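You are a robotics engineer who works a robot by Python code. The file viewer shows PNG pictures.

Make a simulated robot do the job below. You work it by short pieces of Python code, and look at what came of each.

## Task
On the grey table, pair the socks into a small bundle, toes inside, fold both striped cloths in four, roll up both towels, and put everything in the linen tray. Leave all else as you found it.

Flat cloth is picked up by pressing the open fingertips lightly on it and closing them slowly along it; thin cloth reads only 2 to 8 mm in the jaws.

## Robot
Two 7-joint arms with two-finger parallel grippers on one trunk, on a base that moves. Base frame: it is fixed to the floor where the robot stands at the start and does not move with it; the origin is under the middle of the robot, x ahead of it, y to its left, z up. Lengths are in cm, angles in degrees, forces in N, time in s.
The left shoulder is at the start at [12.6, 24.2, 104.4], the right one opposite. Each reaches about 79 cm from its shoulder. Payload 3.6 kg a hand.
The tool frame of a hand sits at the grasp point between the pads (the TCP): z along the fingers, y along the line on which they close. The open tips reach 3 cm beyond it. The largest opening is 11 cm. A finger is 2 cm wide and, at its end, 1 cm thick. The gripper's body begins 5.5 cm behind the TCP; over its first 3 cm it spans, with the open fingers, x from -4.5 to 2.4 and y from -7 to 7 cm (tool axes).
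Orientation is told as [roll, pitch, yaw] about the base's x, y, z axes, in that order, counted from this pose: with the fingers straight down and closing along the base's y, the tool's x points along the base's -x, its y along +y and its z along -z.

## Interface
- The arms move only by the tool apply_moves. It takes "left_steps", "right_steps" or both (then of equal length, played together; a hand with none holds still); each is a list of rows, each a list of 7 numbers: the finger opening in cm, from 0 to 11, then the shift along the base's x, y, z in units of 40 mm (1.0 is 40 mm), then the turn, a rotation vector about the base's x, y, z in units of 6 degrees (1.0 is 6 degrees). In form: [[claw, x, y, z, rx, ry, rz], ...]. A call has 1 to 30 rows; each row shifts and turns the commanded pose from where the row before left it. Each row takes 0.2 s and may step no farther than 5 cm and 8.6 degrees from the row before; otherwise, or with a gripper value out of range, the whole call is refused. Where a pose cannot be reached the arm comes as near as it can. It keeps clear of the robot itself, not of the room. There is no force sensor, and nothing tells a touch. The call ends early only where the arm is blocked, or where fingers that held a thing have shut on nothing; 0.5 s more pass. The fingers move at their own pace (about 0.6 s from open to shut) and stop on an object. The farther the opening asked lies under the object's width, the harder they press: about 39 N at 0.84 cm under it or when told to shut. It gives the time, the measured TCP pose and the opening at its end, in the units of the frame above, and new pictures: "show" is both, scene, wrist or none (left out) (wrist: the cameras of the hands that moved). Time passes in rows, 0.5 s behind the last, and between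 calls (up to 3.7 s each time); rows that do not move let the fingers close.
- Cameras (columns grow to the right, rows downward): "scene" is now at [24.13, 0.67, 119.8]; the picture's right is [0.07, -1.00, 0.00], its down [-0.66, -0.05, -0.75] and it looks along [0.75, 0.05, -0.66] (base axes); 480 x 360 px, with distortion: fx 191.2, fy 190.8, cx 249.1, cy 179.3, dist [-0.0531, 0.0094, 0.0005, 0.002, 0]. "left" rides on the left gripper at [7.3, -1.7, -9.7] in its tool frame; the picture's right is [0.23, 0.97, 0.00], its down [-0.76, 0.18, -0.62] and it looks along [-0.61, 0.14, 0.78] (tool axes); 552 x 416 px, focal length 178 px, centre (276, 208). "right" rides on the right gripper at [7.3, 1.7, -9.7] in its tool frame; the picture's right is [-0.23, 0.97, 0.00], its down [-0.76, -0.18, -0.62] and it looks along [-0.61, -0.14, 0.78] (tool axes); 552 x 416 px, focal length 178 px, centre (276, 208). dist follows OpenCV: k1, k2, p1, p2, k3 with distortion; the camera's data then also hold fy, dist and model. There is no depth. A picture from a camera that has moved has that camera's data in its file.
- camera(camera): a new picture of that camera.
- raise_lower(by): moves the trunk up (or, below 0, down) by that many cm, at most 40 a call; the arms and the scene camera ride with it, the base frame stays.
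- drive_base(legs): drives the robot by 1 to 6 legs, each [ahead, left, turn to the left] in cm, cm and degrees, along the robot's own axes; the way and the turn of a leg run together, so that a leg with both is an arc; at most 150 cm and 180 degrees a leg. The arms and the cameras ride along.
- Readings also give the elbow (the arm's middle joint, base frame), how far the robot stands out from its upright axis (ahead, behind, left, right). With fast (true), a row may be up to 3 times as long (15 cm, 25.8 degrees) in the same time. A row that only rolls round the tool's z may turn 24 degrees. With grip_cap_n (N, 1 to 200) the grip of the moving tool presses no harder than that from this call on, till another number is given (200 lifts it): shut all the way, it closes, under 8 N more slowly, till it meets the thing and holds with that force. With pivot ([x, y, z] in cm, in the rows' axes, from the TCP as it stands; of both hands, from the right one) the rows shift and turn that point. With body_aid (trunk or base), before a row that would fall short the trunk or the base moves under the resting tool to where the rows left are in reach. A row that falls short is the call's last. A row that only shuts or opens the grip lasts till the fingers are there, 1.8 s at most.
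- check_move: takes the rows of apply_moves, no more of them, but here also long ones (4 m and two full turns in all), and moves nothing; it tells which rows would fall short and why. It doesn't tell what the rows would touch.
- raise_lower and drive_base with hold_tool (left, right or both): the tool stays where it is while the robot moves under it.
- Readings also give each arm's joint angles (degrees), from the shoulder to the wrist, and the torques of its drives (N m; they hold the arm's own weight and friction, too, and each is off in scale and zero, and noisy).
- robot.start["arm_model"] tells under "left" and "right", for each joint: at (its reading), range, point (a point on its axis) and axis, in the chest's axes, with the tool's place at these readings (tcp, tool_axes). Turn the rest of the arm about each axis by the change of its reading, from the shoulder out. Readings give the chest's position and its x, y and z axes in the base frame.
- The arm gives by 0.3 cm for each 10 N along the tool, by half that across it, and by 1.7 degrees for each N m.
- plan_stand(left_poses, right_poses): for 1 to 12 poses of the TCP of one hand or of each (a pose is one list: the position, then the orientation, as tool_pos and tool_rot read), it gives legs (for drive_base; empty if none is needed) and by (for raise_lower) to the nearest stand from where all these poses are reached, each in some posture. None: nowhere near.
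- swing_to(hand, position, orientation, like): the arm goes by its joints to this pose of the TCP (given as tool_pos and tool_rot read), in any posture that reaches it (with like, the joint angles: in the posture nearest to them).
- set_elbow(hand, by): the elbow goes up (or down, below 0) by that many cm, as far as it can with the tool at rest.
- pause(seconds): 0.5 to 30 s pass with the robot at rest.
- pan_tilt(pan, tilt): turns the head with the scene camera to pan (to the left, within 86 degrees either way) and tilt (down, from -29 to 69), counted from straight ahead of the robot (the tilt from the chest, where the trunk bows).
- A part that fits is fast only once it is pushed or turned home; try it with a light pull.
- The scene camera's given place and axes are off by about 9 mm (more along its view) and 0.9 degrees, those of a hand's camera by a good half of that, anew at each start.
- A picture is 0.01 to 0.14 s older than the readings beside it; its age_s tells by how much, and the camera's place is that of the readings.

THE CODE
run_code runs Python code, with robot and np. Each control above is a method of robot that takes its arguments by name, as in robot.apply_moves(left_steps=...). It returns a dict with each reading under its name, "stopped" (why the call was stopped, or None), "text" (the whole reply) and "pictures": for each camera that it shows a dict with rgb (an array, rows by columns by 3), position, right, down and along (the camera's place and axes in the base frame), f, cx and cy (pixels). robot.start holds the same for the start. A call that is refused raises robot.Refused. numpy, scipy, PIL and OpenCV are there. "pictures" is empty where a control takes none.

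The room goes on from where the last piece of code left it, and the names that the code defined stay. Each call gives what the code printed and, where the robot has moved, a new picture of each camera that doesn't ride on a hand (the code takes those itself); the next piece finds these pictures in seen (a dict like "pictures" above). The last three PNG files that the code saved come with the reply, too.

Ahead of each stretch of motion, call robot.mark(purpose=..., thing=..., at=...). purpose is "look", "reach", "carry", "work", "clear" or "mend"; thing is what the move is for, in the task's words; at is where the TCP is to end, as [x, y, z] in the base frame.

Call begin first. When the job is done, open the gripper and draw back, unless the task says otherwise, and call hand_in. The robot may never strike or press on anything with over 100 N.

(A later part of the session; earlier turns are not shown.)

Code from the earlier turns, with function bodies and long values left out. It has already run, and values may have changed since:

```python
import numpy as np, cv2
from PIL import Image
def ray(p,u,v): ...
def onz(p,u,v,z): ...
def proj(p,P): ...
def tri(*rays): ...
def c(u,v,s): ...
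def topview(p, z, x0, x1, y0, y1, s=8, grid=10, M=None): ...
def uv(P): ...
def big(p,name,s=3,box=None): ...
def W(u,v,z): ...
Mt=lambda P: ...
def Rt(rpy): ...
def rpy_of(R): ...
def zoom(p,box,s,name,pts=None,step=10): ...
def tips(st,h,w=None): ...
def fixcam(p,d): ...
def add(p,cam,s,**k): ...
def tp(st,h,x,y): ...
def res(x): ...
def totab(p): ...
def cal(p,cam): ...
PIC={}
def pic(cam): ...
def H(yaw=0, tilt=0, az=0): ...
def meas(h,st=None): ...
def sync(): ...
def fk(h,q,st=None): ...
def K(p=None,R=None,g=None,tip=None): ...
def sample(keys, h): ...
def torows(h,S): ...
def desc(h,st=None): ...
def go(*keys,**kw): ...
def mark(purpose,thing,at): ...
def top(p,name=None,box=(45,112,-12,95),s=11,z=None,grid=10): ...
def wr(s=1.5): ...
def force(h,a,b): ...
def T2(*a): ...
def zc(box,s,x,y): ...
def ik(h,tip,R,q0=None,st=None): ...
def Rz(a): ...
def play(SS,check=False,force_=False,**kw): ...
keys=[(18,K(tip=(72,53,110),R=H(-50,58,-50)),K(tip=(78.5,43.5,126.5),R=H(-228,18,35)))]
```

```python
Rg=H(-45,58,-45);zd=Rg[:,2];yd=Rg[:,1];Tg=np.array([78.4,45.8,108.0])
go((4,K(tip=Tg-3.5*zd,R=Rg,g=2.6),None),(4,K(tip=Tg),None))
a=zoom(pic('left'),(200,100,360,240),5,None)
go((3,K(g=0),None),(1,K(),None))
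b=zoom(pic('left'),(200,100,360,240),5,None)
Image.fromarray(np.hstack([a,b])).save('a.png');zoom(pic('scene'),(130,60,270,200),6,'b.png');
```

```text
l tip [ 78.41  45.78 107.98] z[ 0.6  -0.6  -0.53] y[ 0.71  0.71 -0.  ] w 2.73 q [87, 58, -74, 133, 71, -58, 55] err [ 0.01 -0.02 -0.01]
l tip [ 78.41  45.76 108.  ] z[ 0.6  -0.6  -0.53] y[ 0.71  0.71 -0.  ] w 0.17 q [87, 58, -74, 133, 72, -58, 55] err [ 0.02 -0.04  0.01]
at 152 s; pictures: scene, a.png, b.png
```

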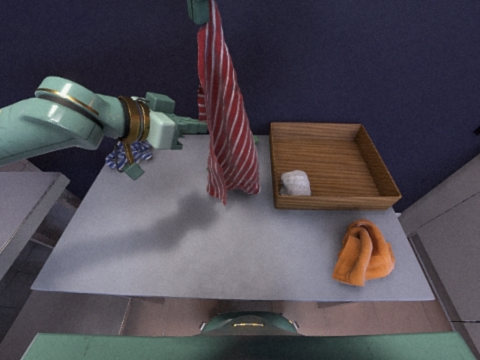

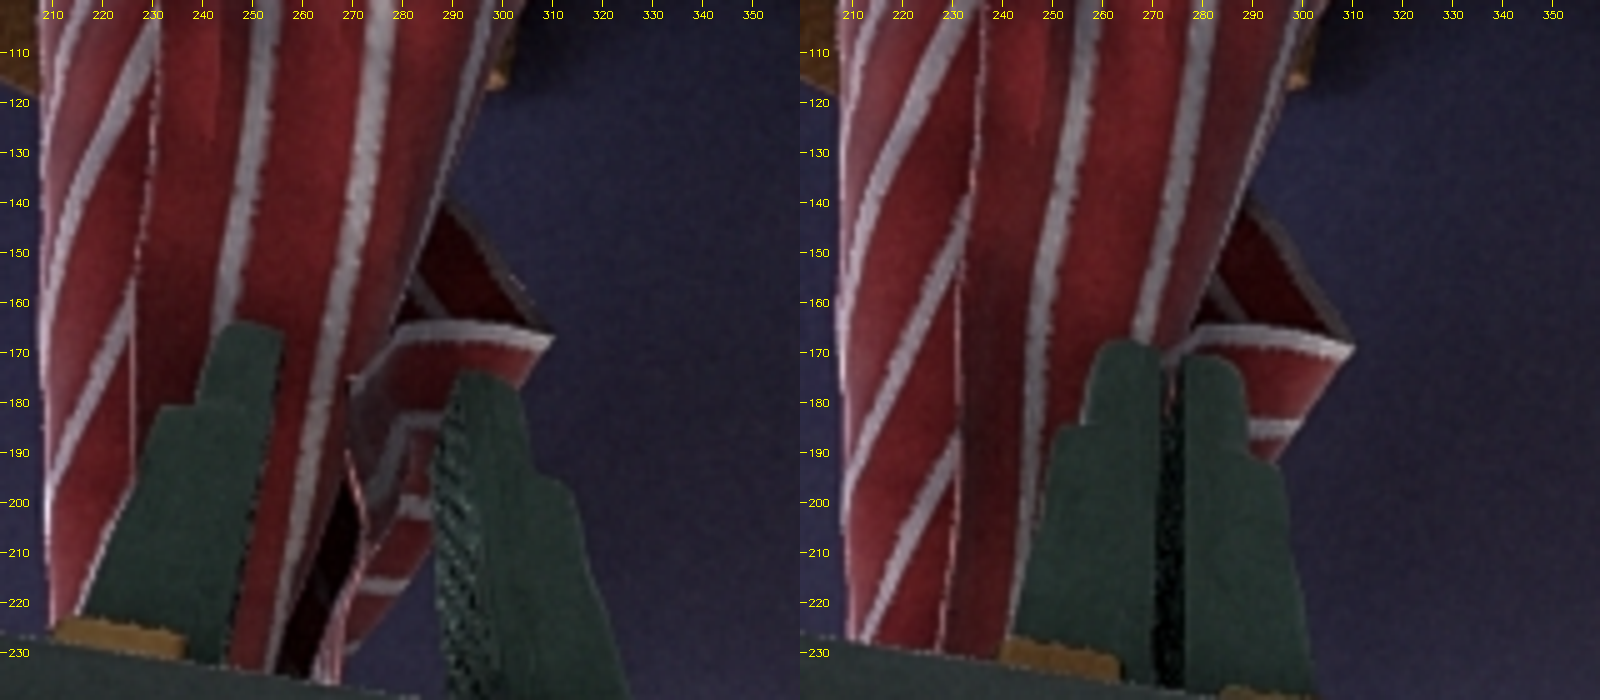

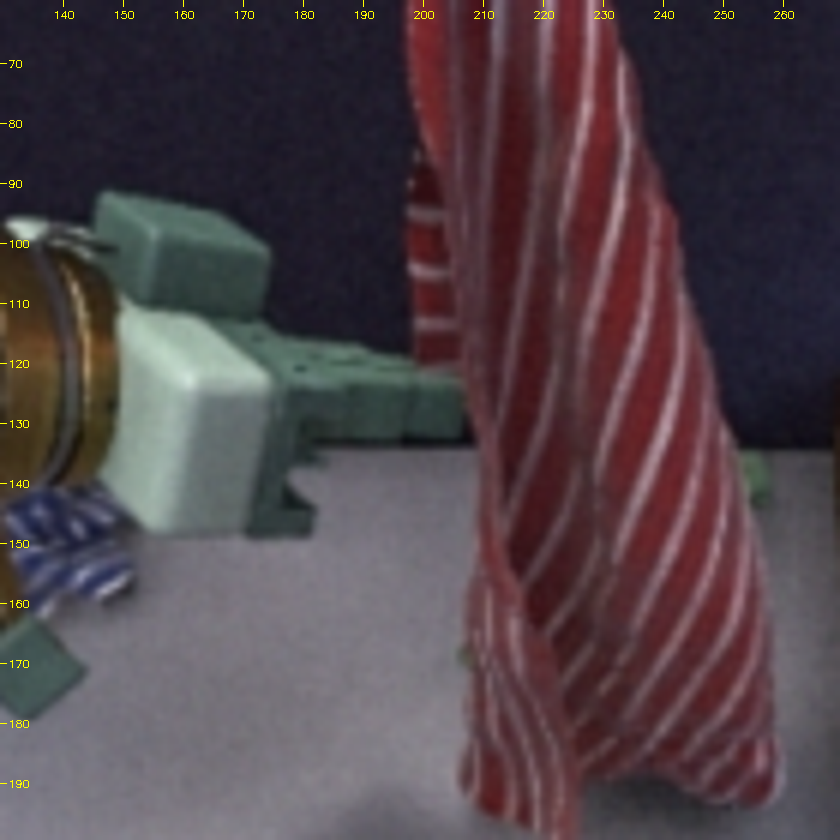

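```python
mark('work','red striped cloth',(73,66,125))
keys=[(8,K(tip=(76,57,113.5),R=H(-62,48,-50)),K(tip=(76.5,44.5,125.5),R=H(-166,20,42))),(10,K(tip=(74,66.5,123),R=H(-88,32,-48)),K(tip=(74,44.8,123),R=H(-90,26,55)))]
go(*keys)
wr(1.7);big(pic('scene'),'a.png',4,(0,0,330,300))
```

```text
l tip [ 74.04  66.56 123.05] z[ 0.36 -0.39 -0.85] y[0.93 0.11 0.34] w 0.17 q [115, 70, -65, 106, 151, -116, -4] err [0.04 0.04 0.06]
r tip [ 73.98  44.84 122.95] z[ 0.25  0.36 -0.9 ] y[ 0.97 -0.04  0.25] w 0.17 q [129, 11, -82, 88, -101, 96, -36] err [-0.01  0.03 -0.05]
at 157 s; pictures: scene, w.png, a.png
```

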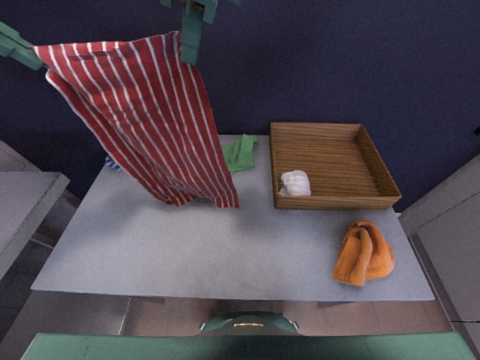

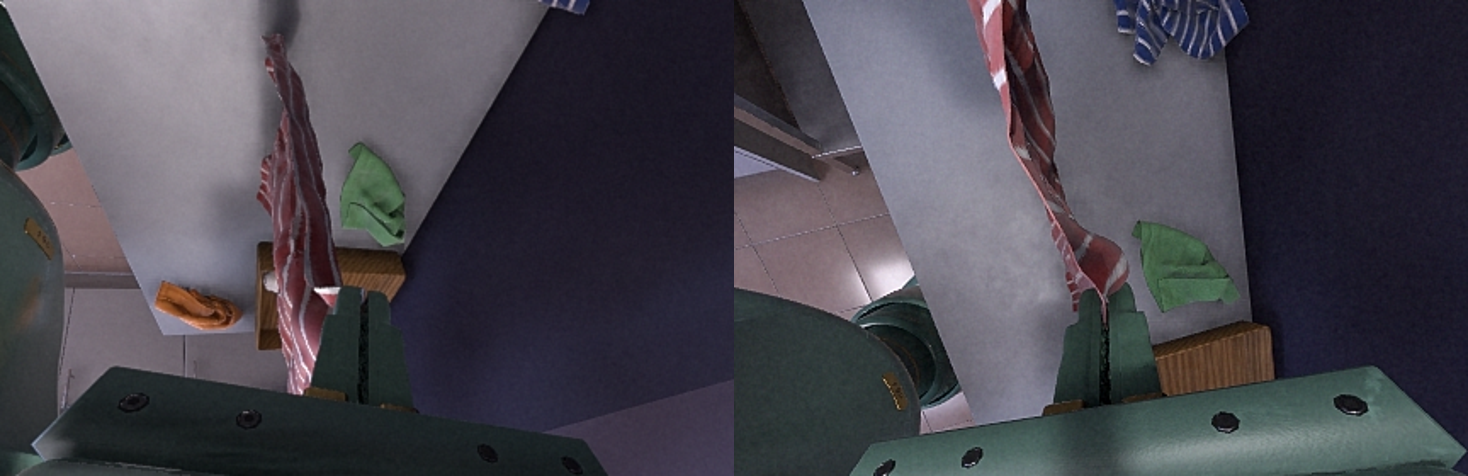

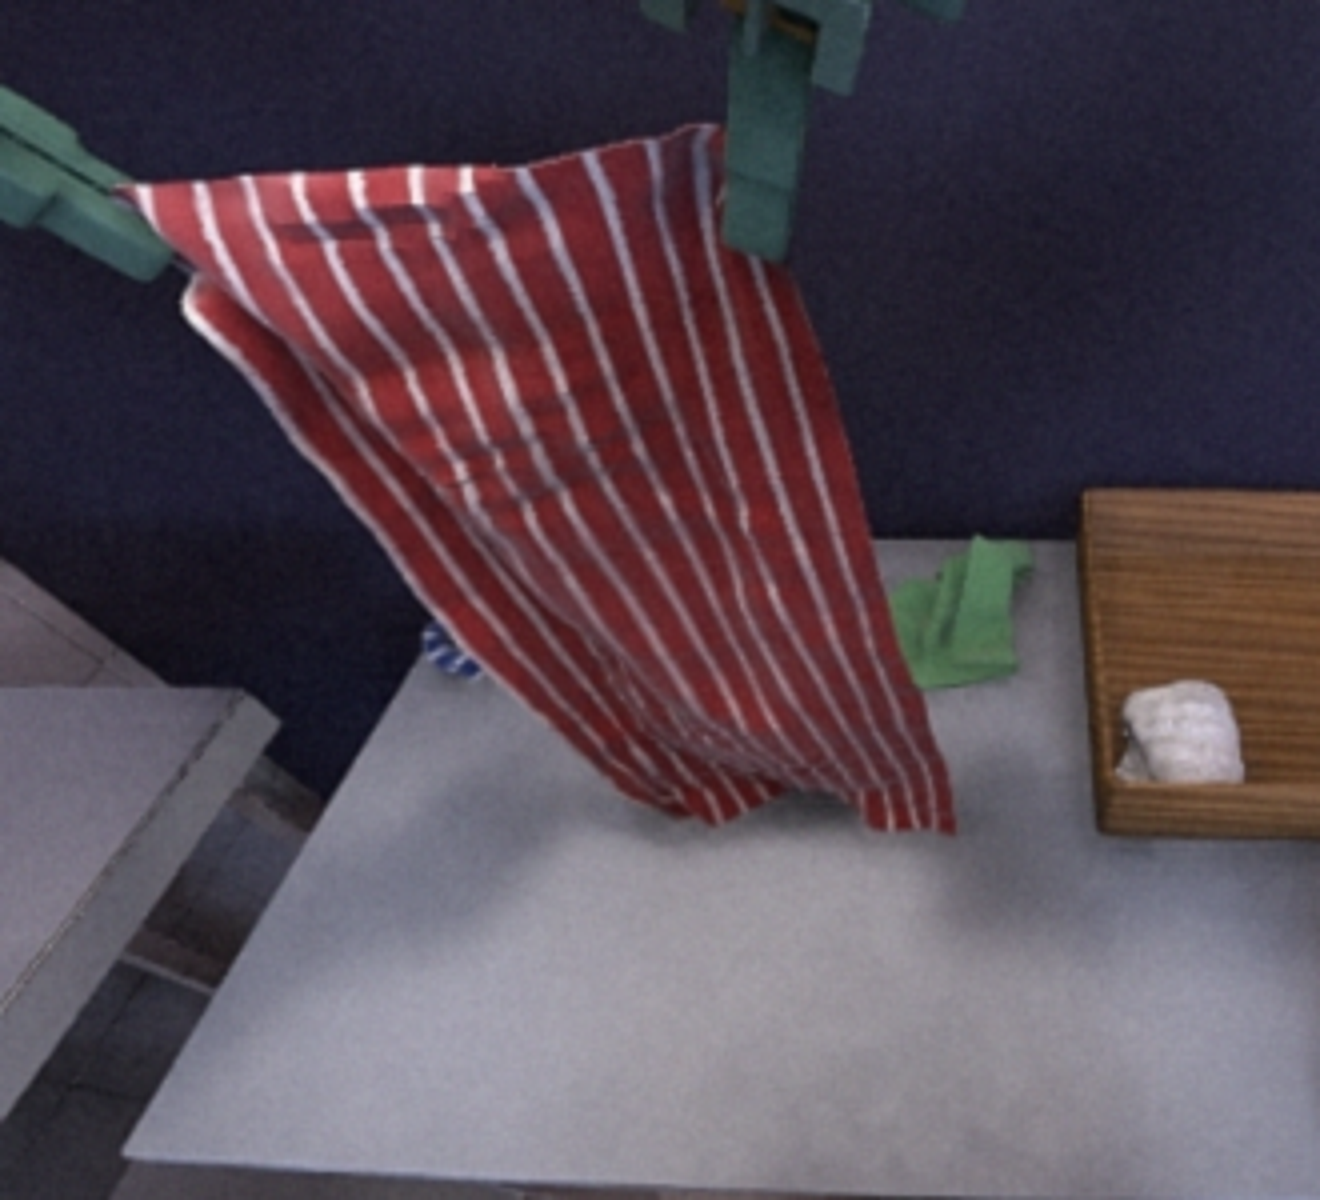

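```python
S=PIC['scene']
for q in[(238.7,208),(178.5,206)]:
    o,d=ray(S,*q);print([(o+d*(u-o[0])/d[0]).round(1) for u in(71,73,75)])
vl,vr=70.7,48.0
RL=H(-89,28,-60);RR=H(-90,24,72)
mark('work','red striped cloth',(84,vl,104))
keys=[(7,K(tip=(61.5,vl,123),R=RL),K(tip=(61.5,vr,123),R=RR)),(3,K(tip=(62.5,vl,120)),K(tip=(62.5,vr,120))),(12,K(tip=(83,vl,102.5),R=H(-89,22,-55)),K(tip=(83,vr,102.5),R=H(-90,24,60)))]
go(*keys)
wr(1.7);big(pic('scene'),'a.png',5,(70,60,310,290));top(PIC['scene'],'b.png',(48,92,38,82),18,grid=2,z=80.3);
```

```text
[array([71. , 39.3, 85.7]), array([73. , 39.5, 82. ]), array([75. , 39.7, 78.4])]
[array([71. , 55.9, 86.7]), array([73. , 57.4, 83.1]), array([75. , 58.9, 79.5])]
Traceback (most recent call last):
  File "code52", line 8, in <module>
    go(*keys)
    ~~^^^^^^^
  File "code11", line 95, in go
    def go(*keys,**kw): return play({h:sample(keys,h) for h in('left','right')},**kw)
                               ~~~~^^^^^^^^^^^^^^^^^^^^^^^^^^^^^^^^^^^^^^^^^^^^^^^^^^
  File "code39", line 9, in play
    if 'every row is in reach' not in t: raise RuntimeError(t)
                                         ^^^^^^^^^^^^^^^^^^^^^
RuntimeError: left hand would fall short: row 4, 5, 6, 7 (row 4: joint 5 at its end (1 is at the shoulder); short by 0.9 cm and 0.0 degrees; another posture of the arm reaches the last pose; with body_aid the robot looks for a place from which the rows are in reach)
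at 157 s; pictures: scene
```

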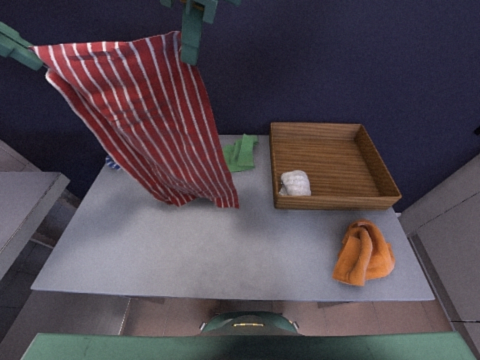

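```python
for t,az in[(32,-40),(36,-35),(30,-25),(40,-45),(45,-55)]:
    RL=H(-88,t,az)
    keys=[(3,K(tip=(70,68,125)),K(tip=(70,45.6,125))),(5,K(tip=(62.5,vl,124.5),R=RL),K(tip=(62.5,vr,124.5),R=RR)),(3,K(tip=(63,vl,120.5)),K(tip=(63,vr,120.5))),(12,K(tip=(83,vl,102.5),R=H(-89,22,-50)),K(tip=(83,vr,102.5),R=H(-90,24,60)))]
    print(t,az);go(*keys,check=True)
```

```text
32 -40
rows 23 max step 2.8 cm 1.5 deg left hand would fall short: row 6, 7 (row 6: joint 5 at its end (1 is at the shoulder); short by 0.5 cm and 0.0 degrees; another posture of the arm reaches the last pose; with body_aid the robot looks for a place from which the rows are in reach)
36 -35
rows 23 max step 2.8 cm 1.7 deg every row is in reach
30 -25
rows 23 max step 2.8 cm 2.5 deg every row is in reach
40 -45
rows 23 max step 2.8 cm 1.6 deg every row is in reach
45 -55
rows 23 max step 2.8 cm 2.8 deg left hand would fall short: row 6, 7 (row 6: joint 5 at its end (1 is at the shoulder); short by 0.7 cm and 1.0 degrees; another posture of the arm reaches the last pose; with body_aid the robot looks for a place from which the rows are in reach)
at 157 s; pictures: scene
```

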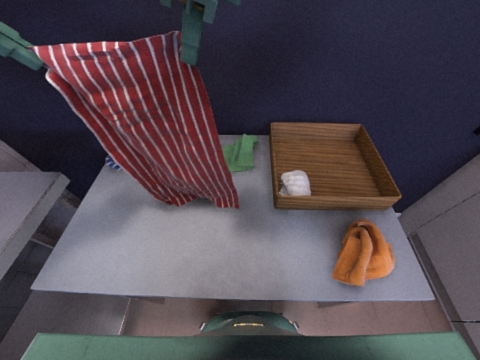

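```python
RL=H(-88,36,-35)
go((3,K(tip=(70,68,125)),K(tip=(70,45.6,125))),(6,K(tip=(62.5,vl,124.5),R=RL),K(tip=(62.5,vr,124.5),R=RR)))
wr(1.7);big(pic('scene'),'a.png',4,(0,0,330,300))
```

```text
l tip [ 62.54  70.7  124.51] z[ 0.48 -0.33 -0.81] y[0.87 0.12 0.47] w 0.17 q [124, 89, -59, 124, 162, -122, 1] err [ 0.03 -0.03  0.01]
r tip [ 62.47  48.06 124.42] z[ 0.12  0.39 -0.91] y[ 0.99 -0.02  0.13] w 0.17 q [131, 6, -74, 97, -95, 98, -21] err [-0.02  0.05 -0.08]
at 160 s; pictures: scene, w.png, a.png
```

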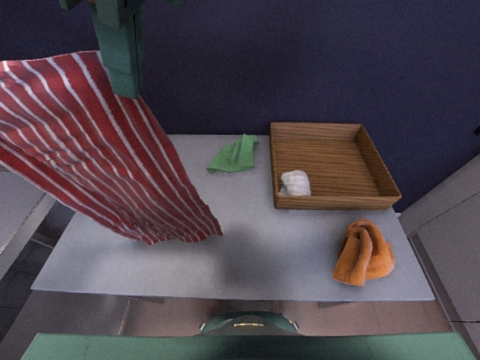

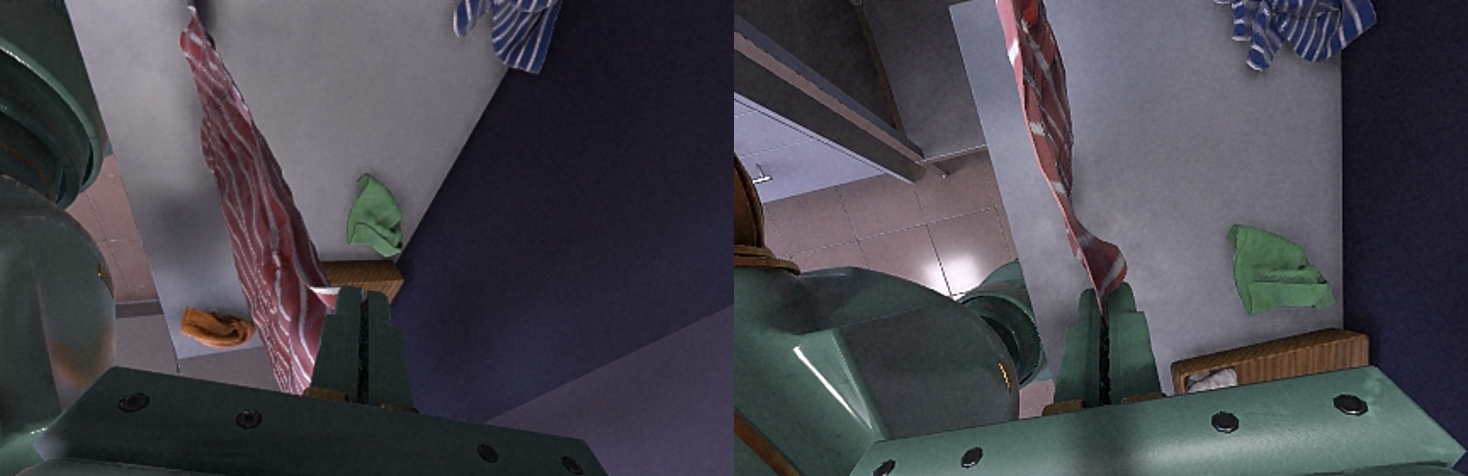

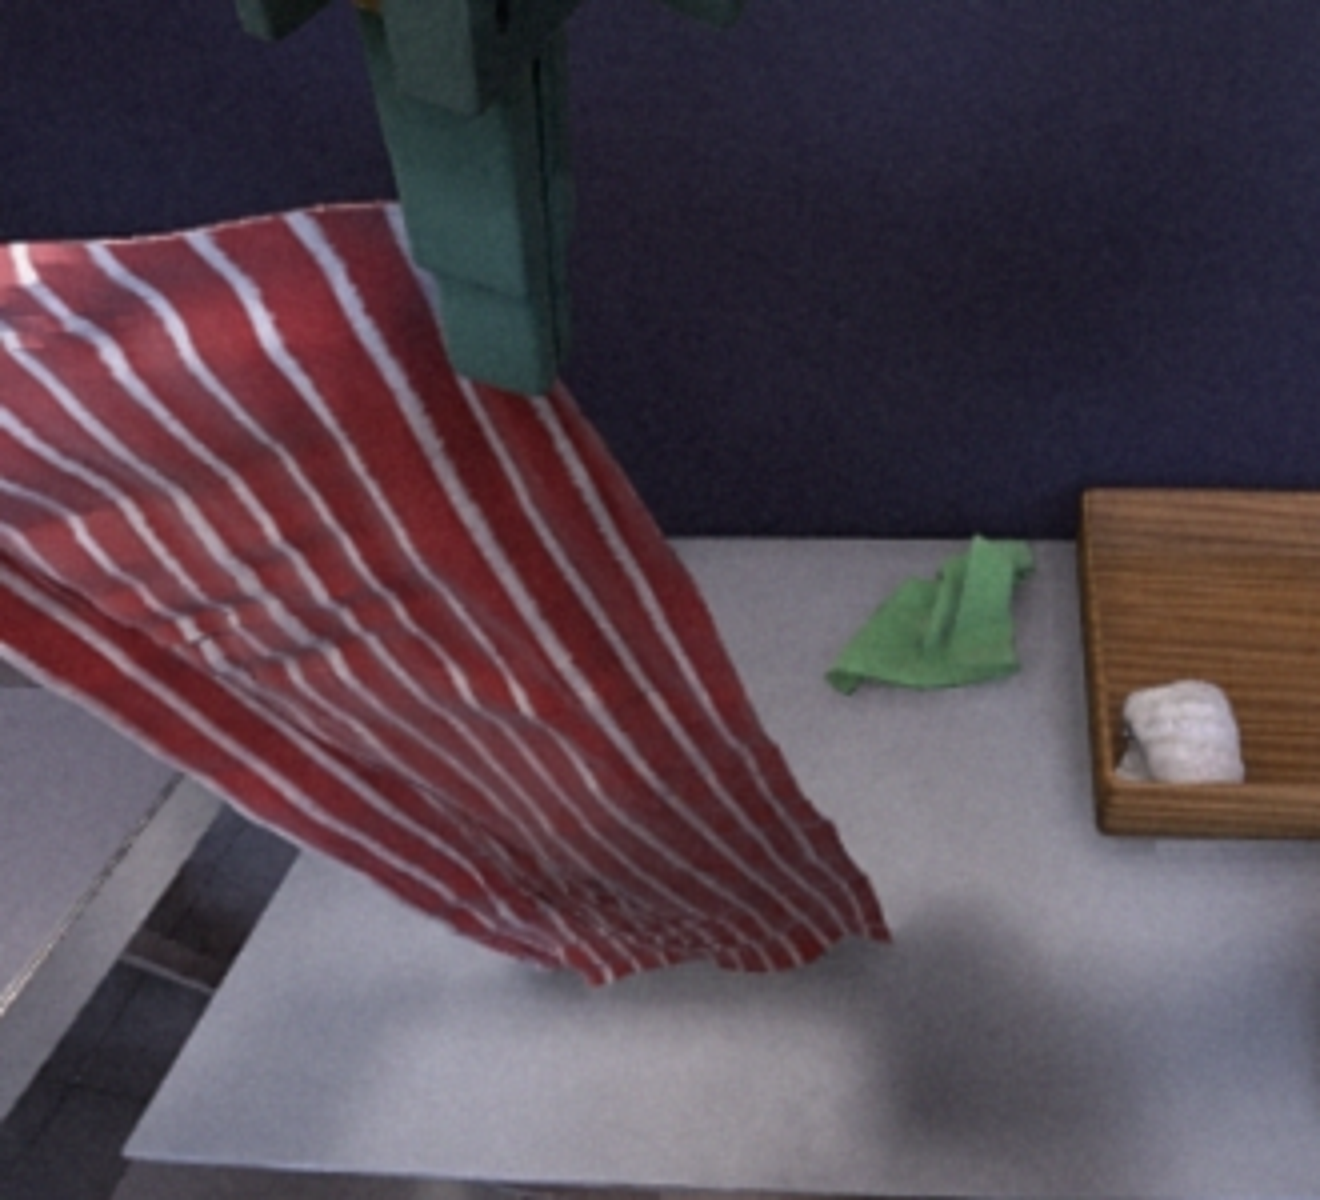

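```python
go((3,K(tip=(64,vl,121)),K(tip=(64,vr,121))),(12,K(tip=(84,vl+.2,102.5),R=H(-89,22,-50)),K(tip=(84,vr-.2,102.5),R=H(-90,24,60))))
wr(1.7);big(pic('scene'),'a.png',5,(70,60,310,290));top(PIC['scene'],'b.png',(48,92,38,82),18,grid=2,z=80.3);
```

```text
l tip [ 84.03  70.88 102.53] z[ 0.25 -0.28 -0.93] y[0.97 0.06 0.24] w 0.17 q [100, 65, -84, 92, 126, -91, -35] err [ 0.02 -0.03  0.03]
r tip [ 83.97  47.9  102.41] z[ 0.2   0.36 -0.91] y[ 0.98 -0.04  0.2 ] w 0.17 q [106, 3, -93, 74, -109, 77, -40] err [-0.02  0.09 -0.09]
at 166 s; pictures: scene, w.png, a.png, b.png
```

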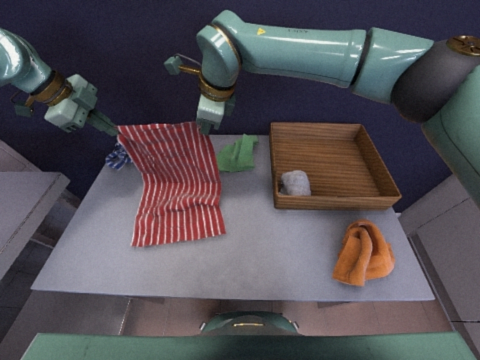

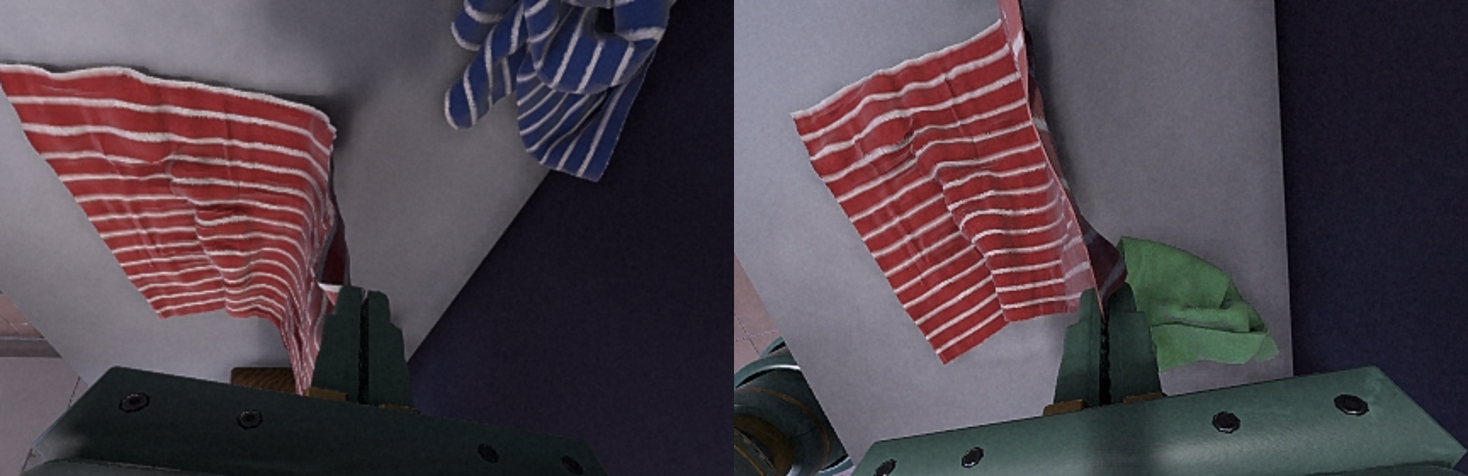

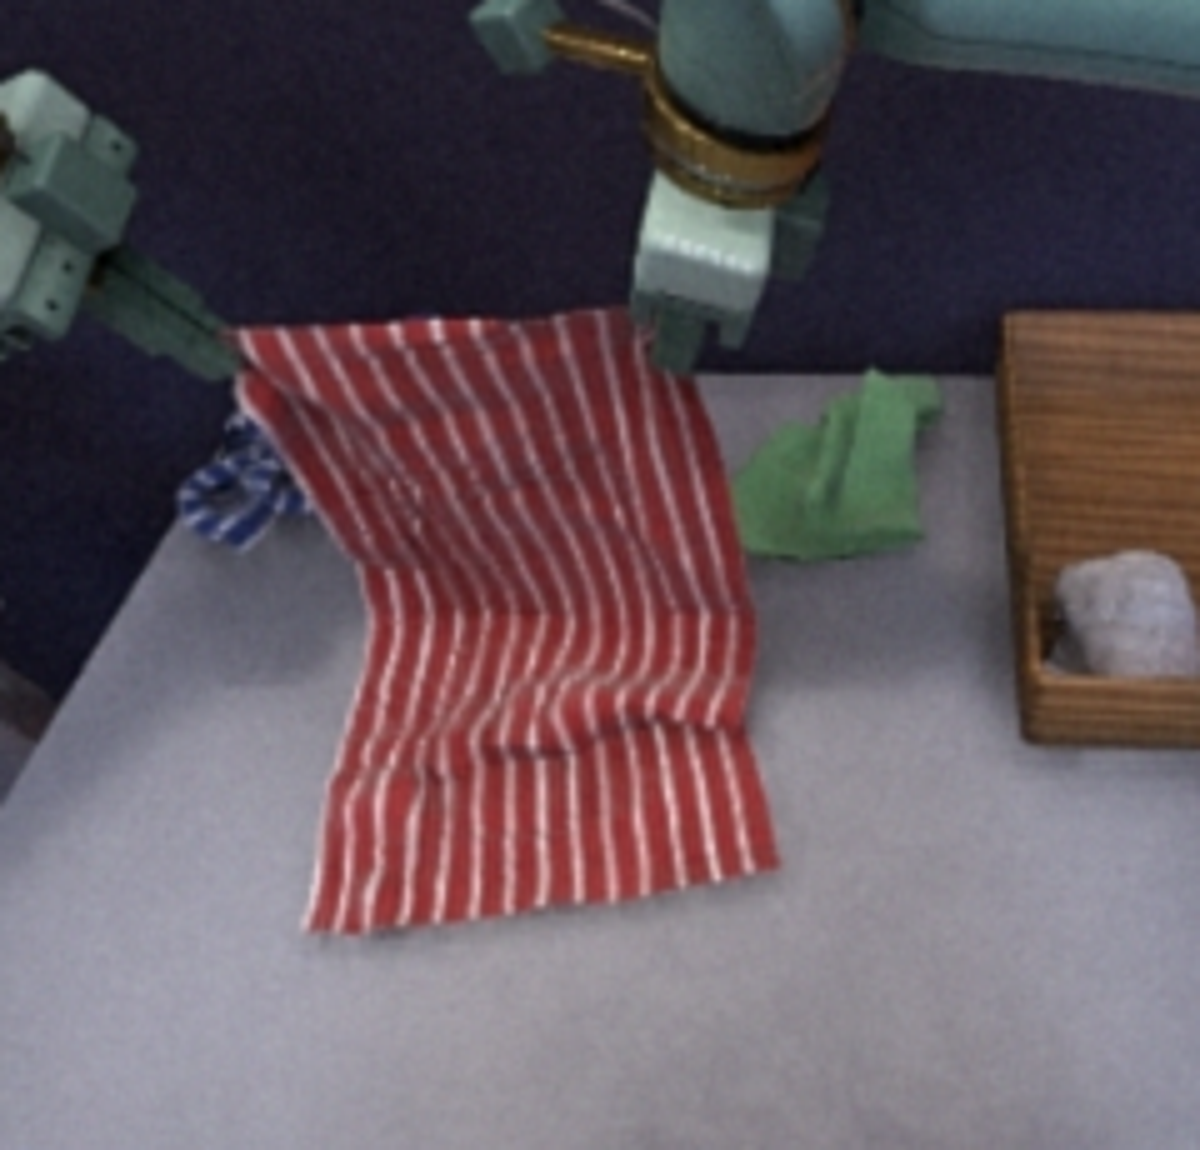

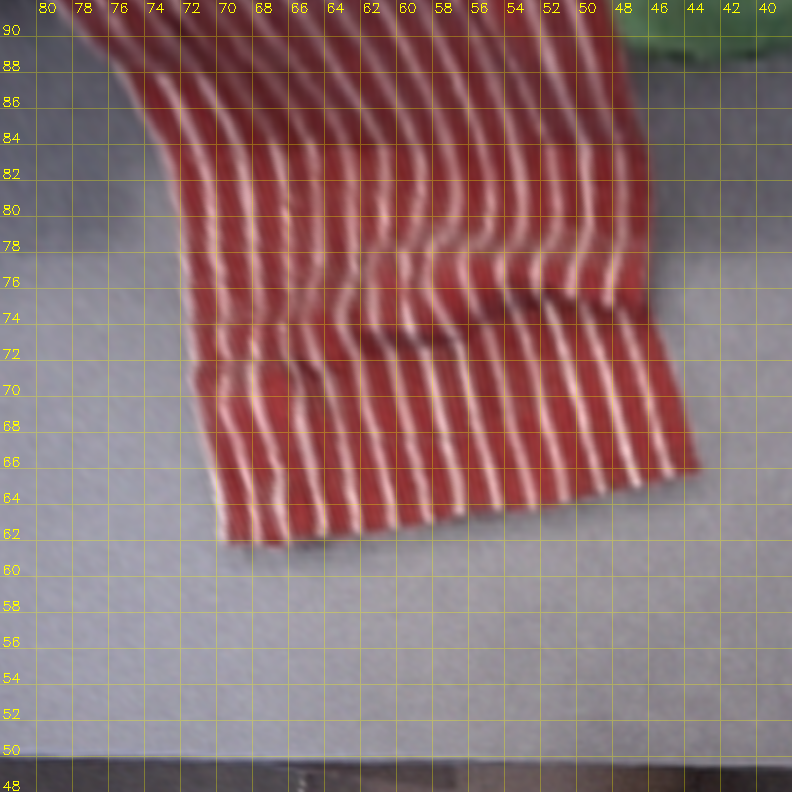

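```python
go((5,K(tip=(88,vl+.8,103)),K(tip=(89,vr+.4,103.2),R=H(-90,28,55))))
wr(1.7);big(pic('scene'),'a.png',5,(70,60,310,290));top(PIC['scene'],'b.png',(48,92,38,82),18,grid=2,z=80.3);
```

```text
l tip [ 88.01  71.44 103.08] z[ 0.25 -0.28 -0.93] y[0.97 0.06 0.24] w 0.17 q [100, 58, -83, 80, 127, -94, -39] err [-0.   -0.07  0.08]
r tip [ 89.    48.49 103.17] z[ 0.27  0.39 -0.88] y[ 0.96 -0.05  0.27] w 0.17 q [104, 0, -92, 62, -108, 74, -47] err [ 0.    0.08 -0.03]
at 168 s; pictures: scene, w.png, a.png, b.png
```

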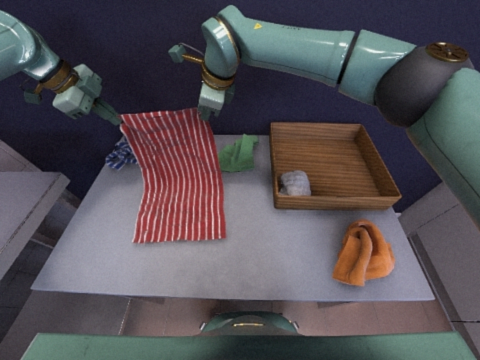

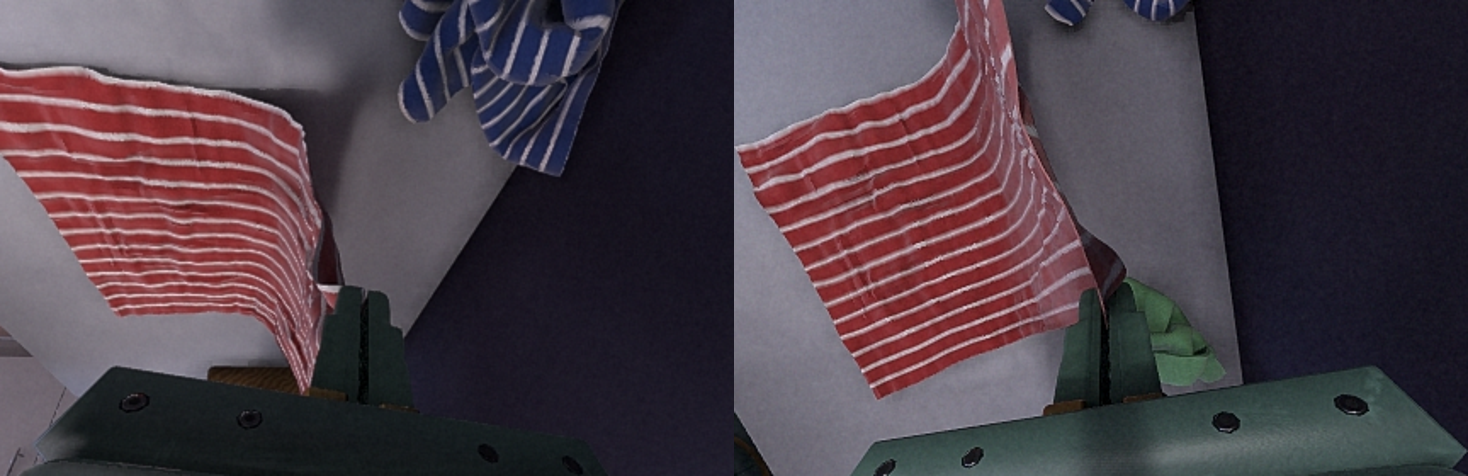

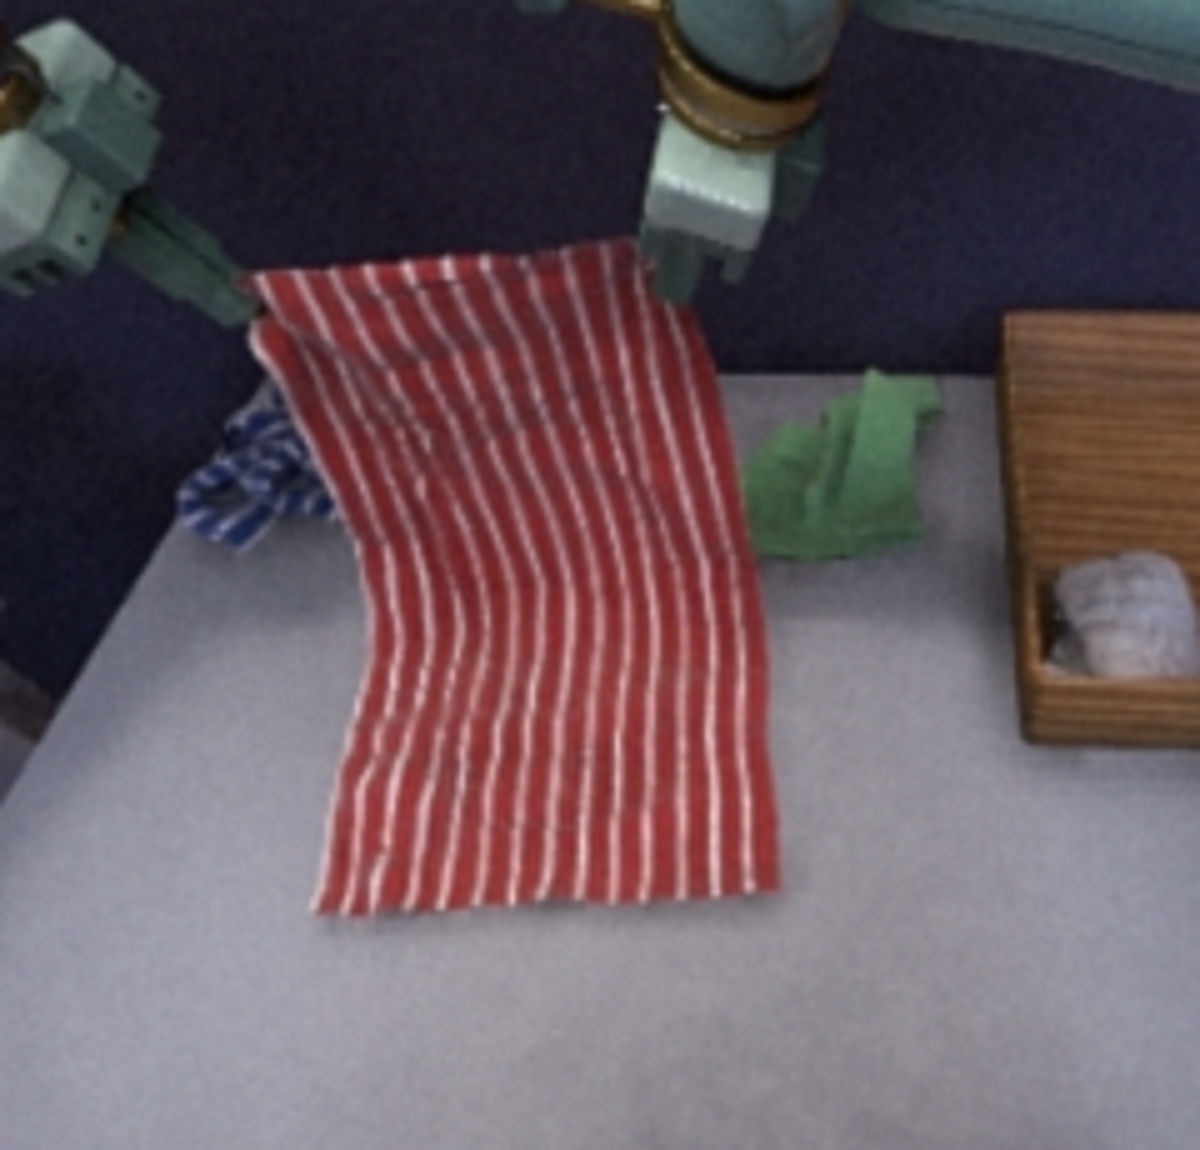

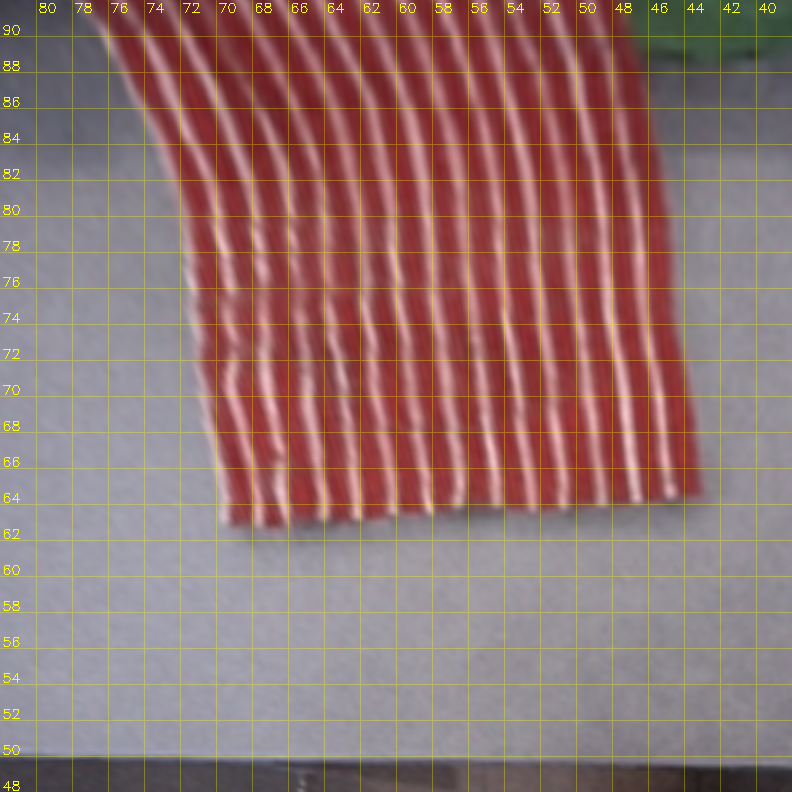

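```python
def HH(yaw,tu,tv):
    # lean tu toward +u and tv toward +v (degrees)
    d=np.array([np.tan(np.radians(tu)),np.tan(np.radians(tv))]);return H(yaw,np.degrees(np.arctan(np.linalg.norm(d))),np.degrees(np.arctan2(d[1],d[0])))
mark('work','red striped cloth',(63,69,84))
keys=[(4,K(tip=(81,70.6,100.3)),K(tip=(82.5,47.2,100.3))),(5,K(tip=(72.3,69.6,93.3),R=HH(-87,24,-14)),K(tip=(74.2,46.1,93.3),R=HH(-87,24,18))),(6,K(tip=(65.6,68.8,84),R=HH(-86,33,-12)),K(tip=(67.6,45.2,84),R=HH(-86,33,14)))]
go(*keys)
wr(1.7);big(pic('scene'),'a.png',5,(70,90,310,290));
```

```text
l tip [65.62 68.74 84.09] z[ 0.54 -0.17 -0.83] y[0.84 0.12 0.52] w 0.17 q [69, 90, -104, 138, 35, -46, 4] err [ 0.02 -0.08  0.09]
r tip [67.52 45.21 83.97] z[ 0.53  0.21 -0.82] y[0.84 0.01 0.54] w 0.17 q [99, -7, -124, 112, -164, 84, 21] err [-0.07  0.01 -0.02]
at 172 s; pictures: scene, w.png, a.png
```

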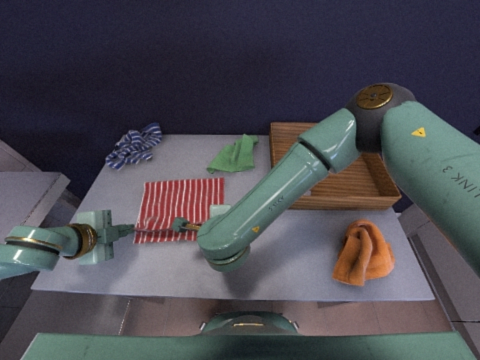

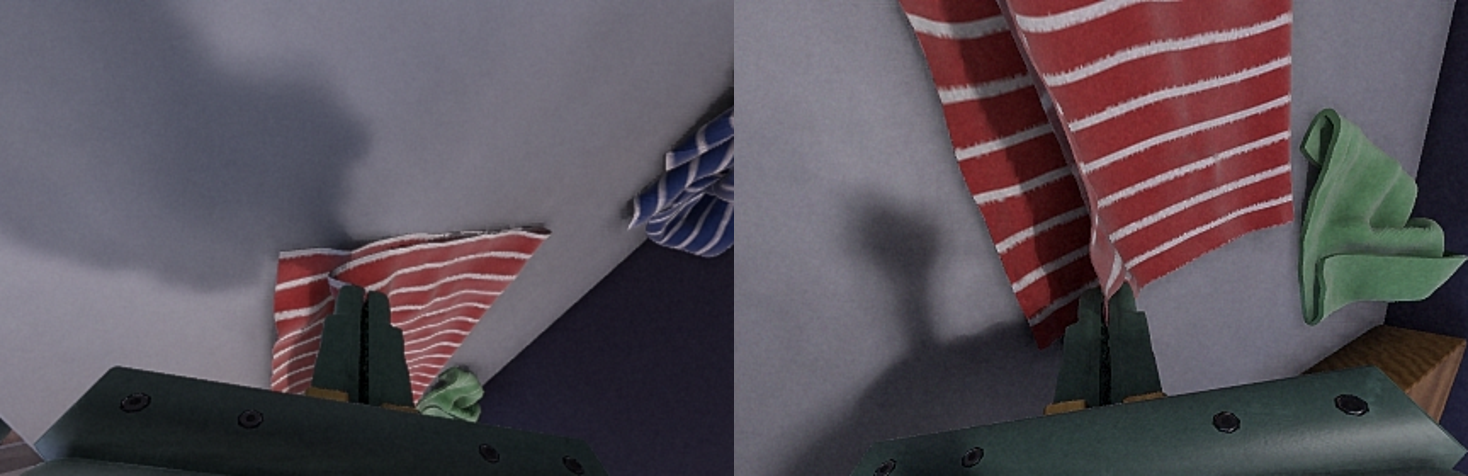

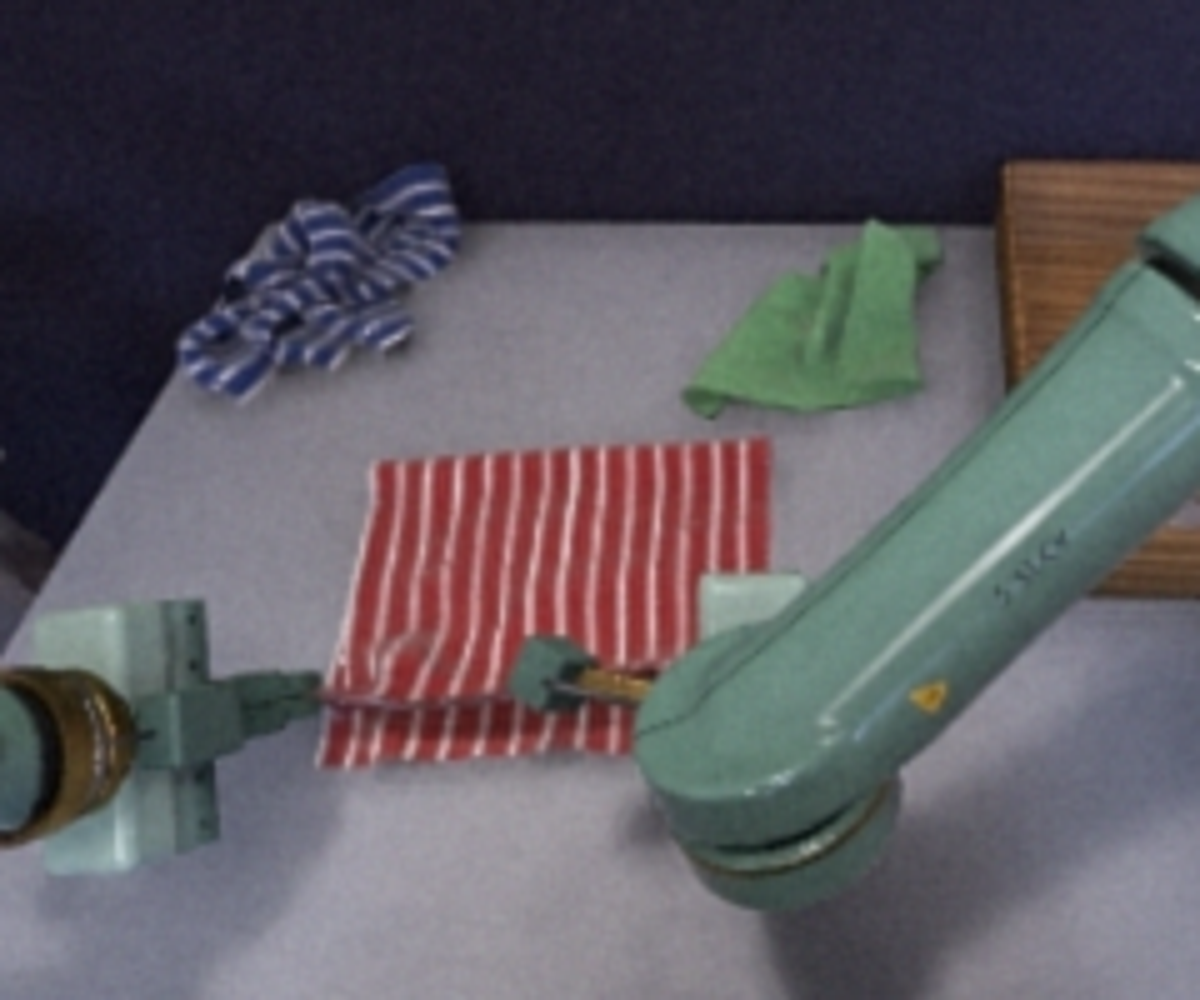

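```python
print(onz(PIC['scene'],*zc((70,90),5,318,767),80.3).round(1),onz(PIC['left'],60+279/1.7,251/1.7,80.3).round(1),onz(PIC['right'],60+(1040-734)/1.7,347/1.7,80.3).round(1))
go((4,K(tip=(63.7,68.8,81.4),R=HH(-86,30,-12)),K(tip=(65.9,44.9,81.4),R=HH(-86,29,14))))
wr(1.7);Image.open('w.png').save('w0.png')
mark('clear','red striped cloth',(62,72,92))
go((2,K(tip=(63.5,68.8,81.7),g=1.5),K(tip=(65.7,44.9,81.7),g=1.5)),(3,K(tip=(60.8,69.8,84),R=HH(-86,22,-12)),K(tip=(62.8,43.9,84),R=HH(-86,22,14))),(5,K(tip=(66,74,93),R=HH(-70,8,-12),g=3.5),K(tip=(63,37,93),R=HH(-70,8,14),g=3.5)))
wr(1.7);pic('scene');Image.fromarray(np.hstack([top(PIC[k],None,(56,92,38,78),18,grid=2,z=80.5) for k in('scene','left')])).save('a.png')
```

```text
[62.6 69.  80.3] [62.8 69.  80.3] [64.6 42.9 80.3]
l tip [63.7  68.77 81.47] z[ 0.49 -0.18 -0.85] y[0.87 0.12 0.48] w 0.17 q [66, 89, -106, 136, 31, -44, 5] err [-0.   -0.03  0.07]
r tip [65.84 44.9  81.36] z[ 0.47  0.22 -0.86] y[0.87 0.01 0.48] w 0.17 q [95, -6, -125, 112, -164, 82, 22] err [-0.05 -0.01 -0.03]
l tip [66.03 74.   93.08] z[ 0.14 -0.2  -0.97] y[0.93 0.35 0.06] w 3.45 q [78, 92, -79, 126, 114, -82, -14] err [ 0.02 -0.02  0.08]
r tip [62.97 36.95 92.82] z[ 0.13  0.24 -0.96] y[0.93 0.32 0.2 ] w 3.48 q [112, 18, -113, 130, -123, 67, -12] err [-0.01 -0.06 -0.18]
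at 176 s; pictures: scene, w0.png, w.png, a.png
```

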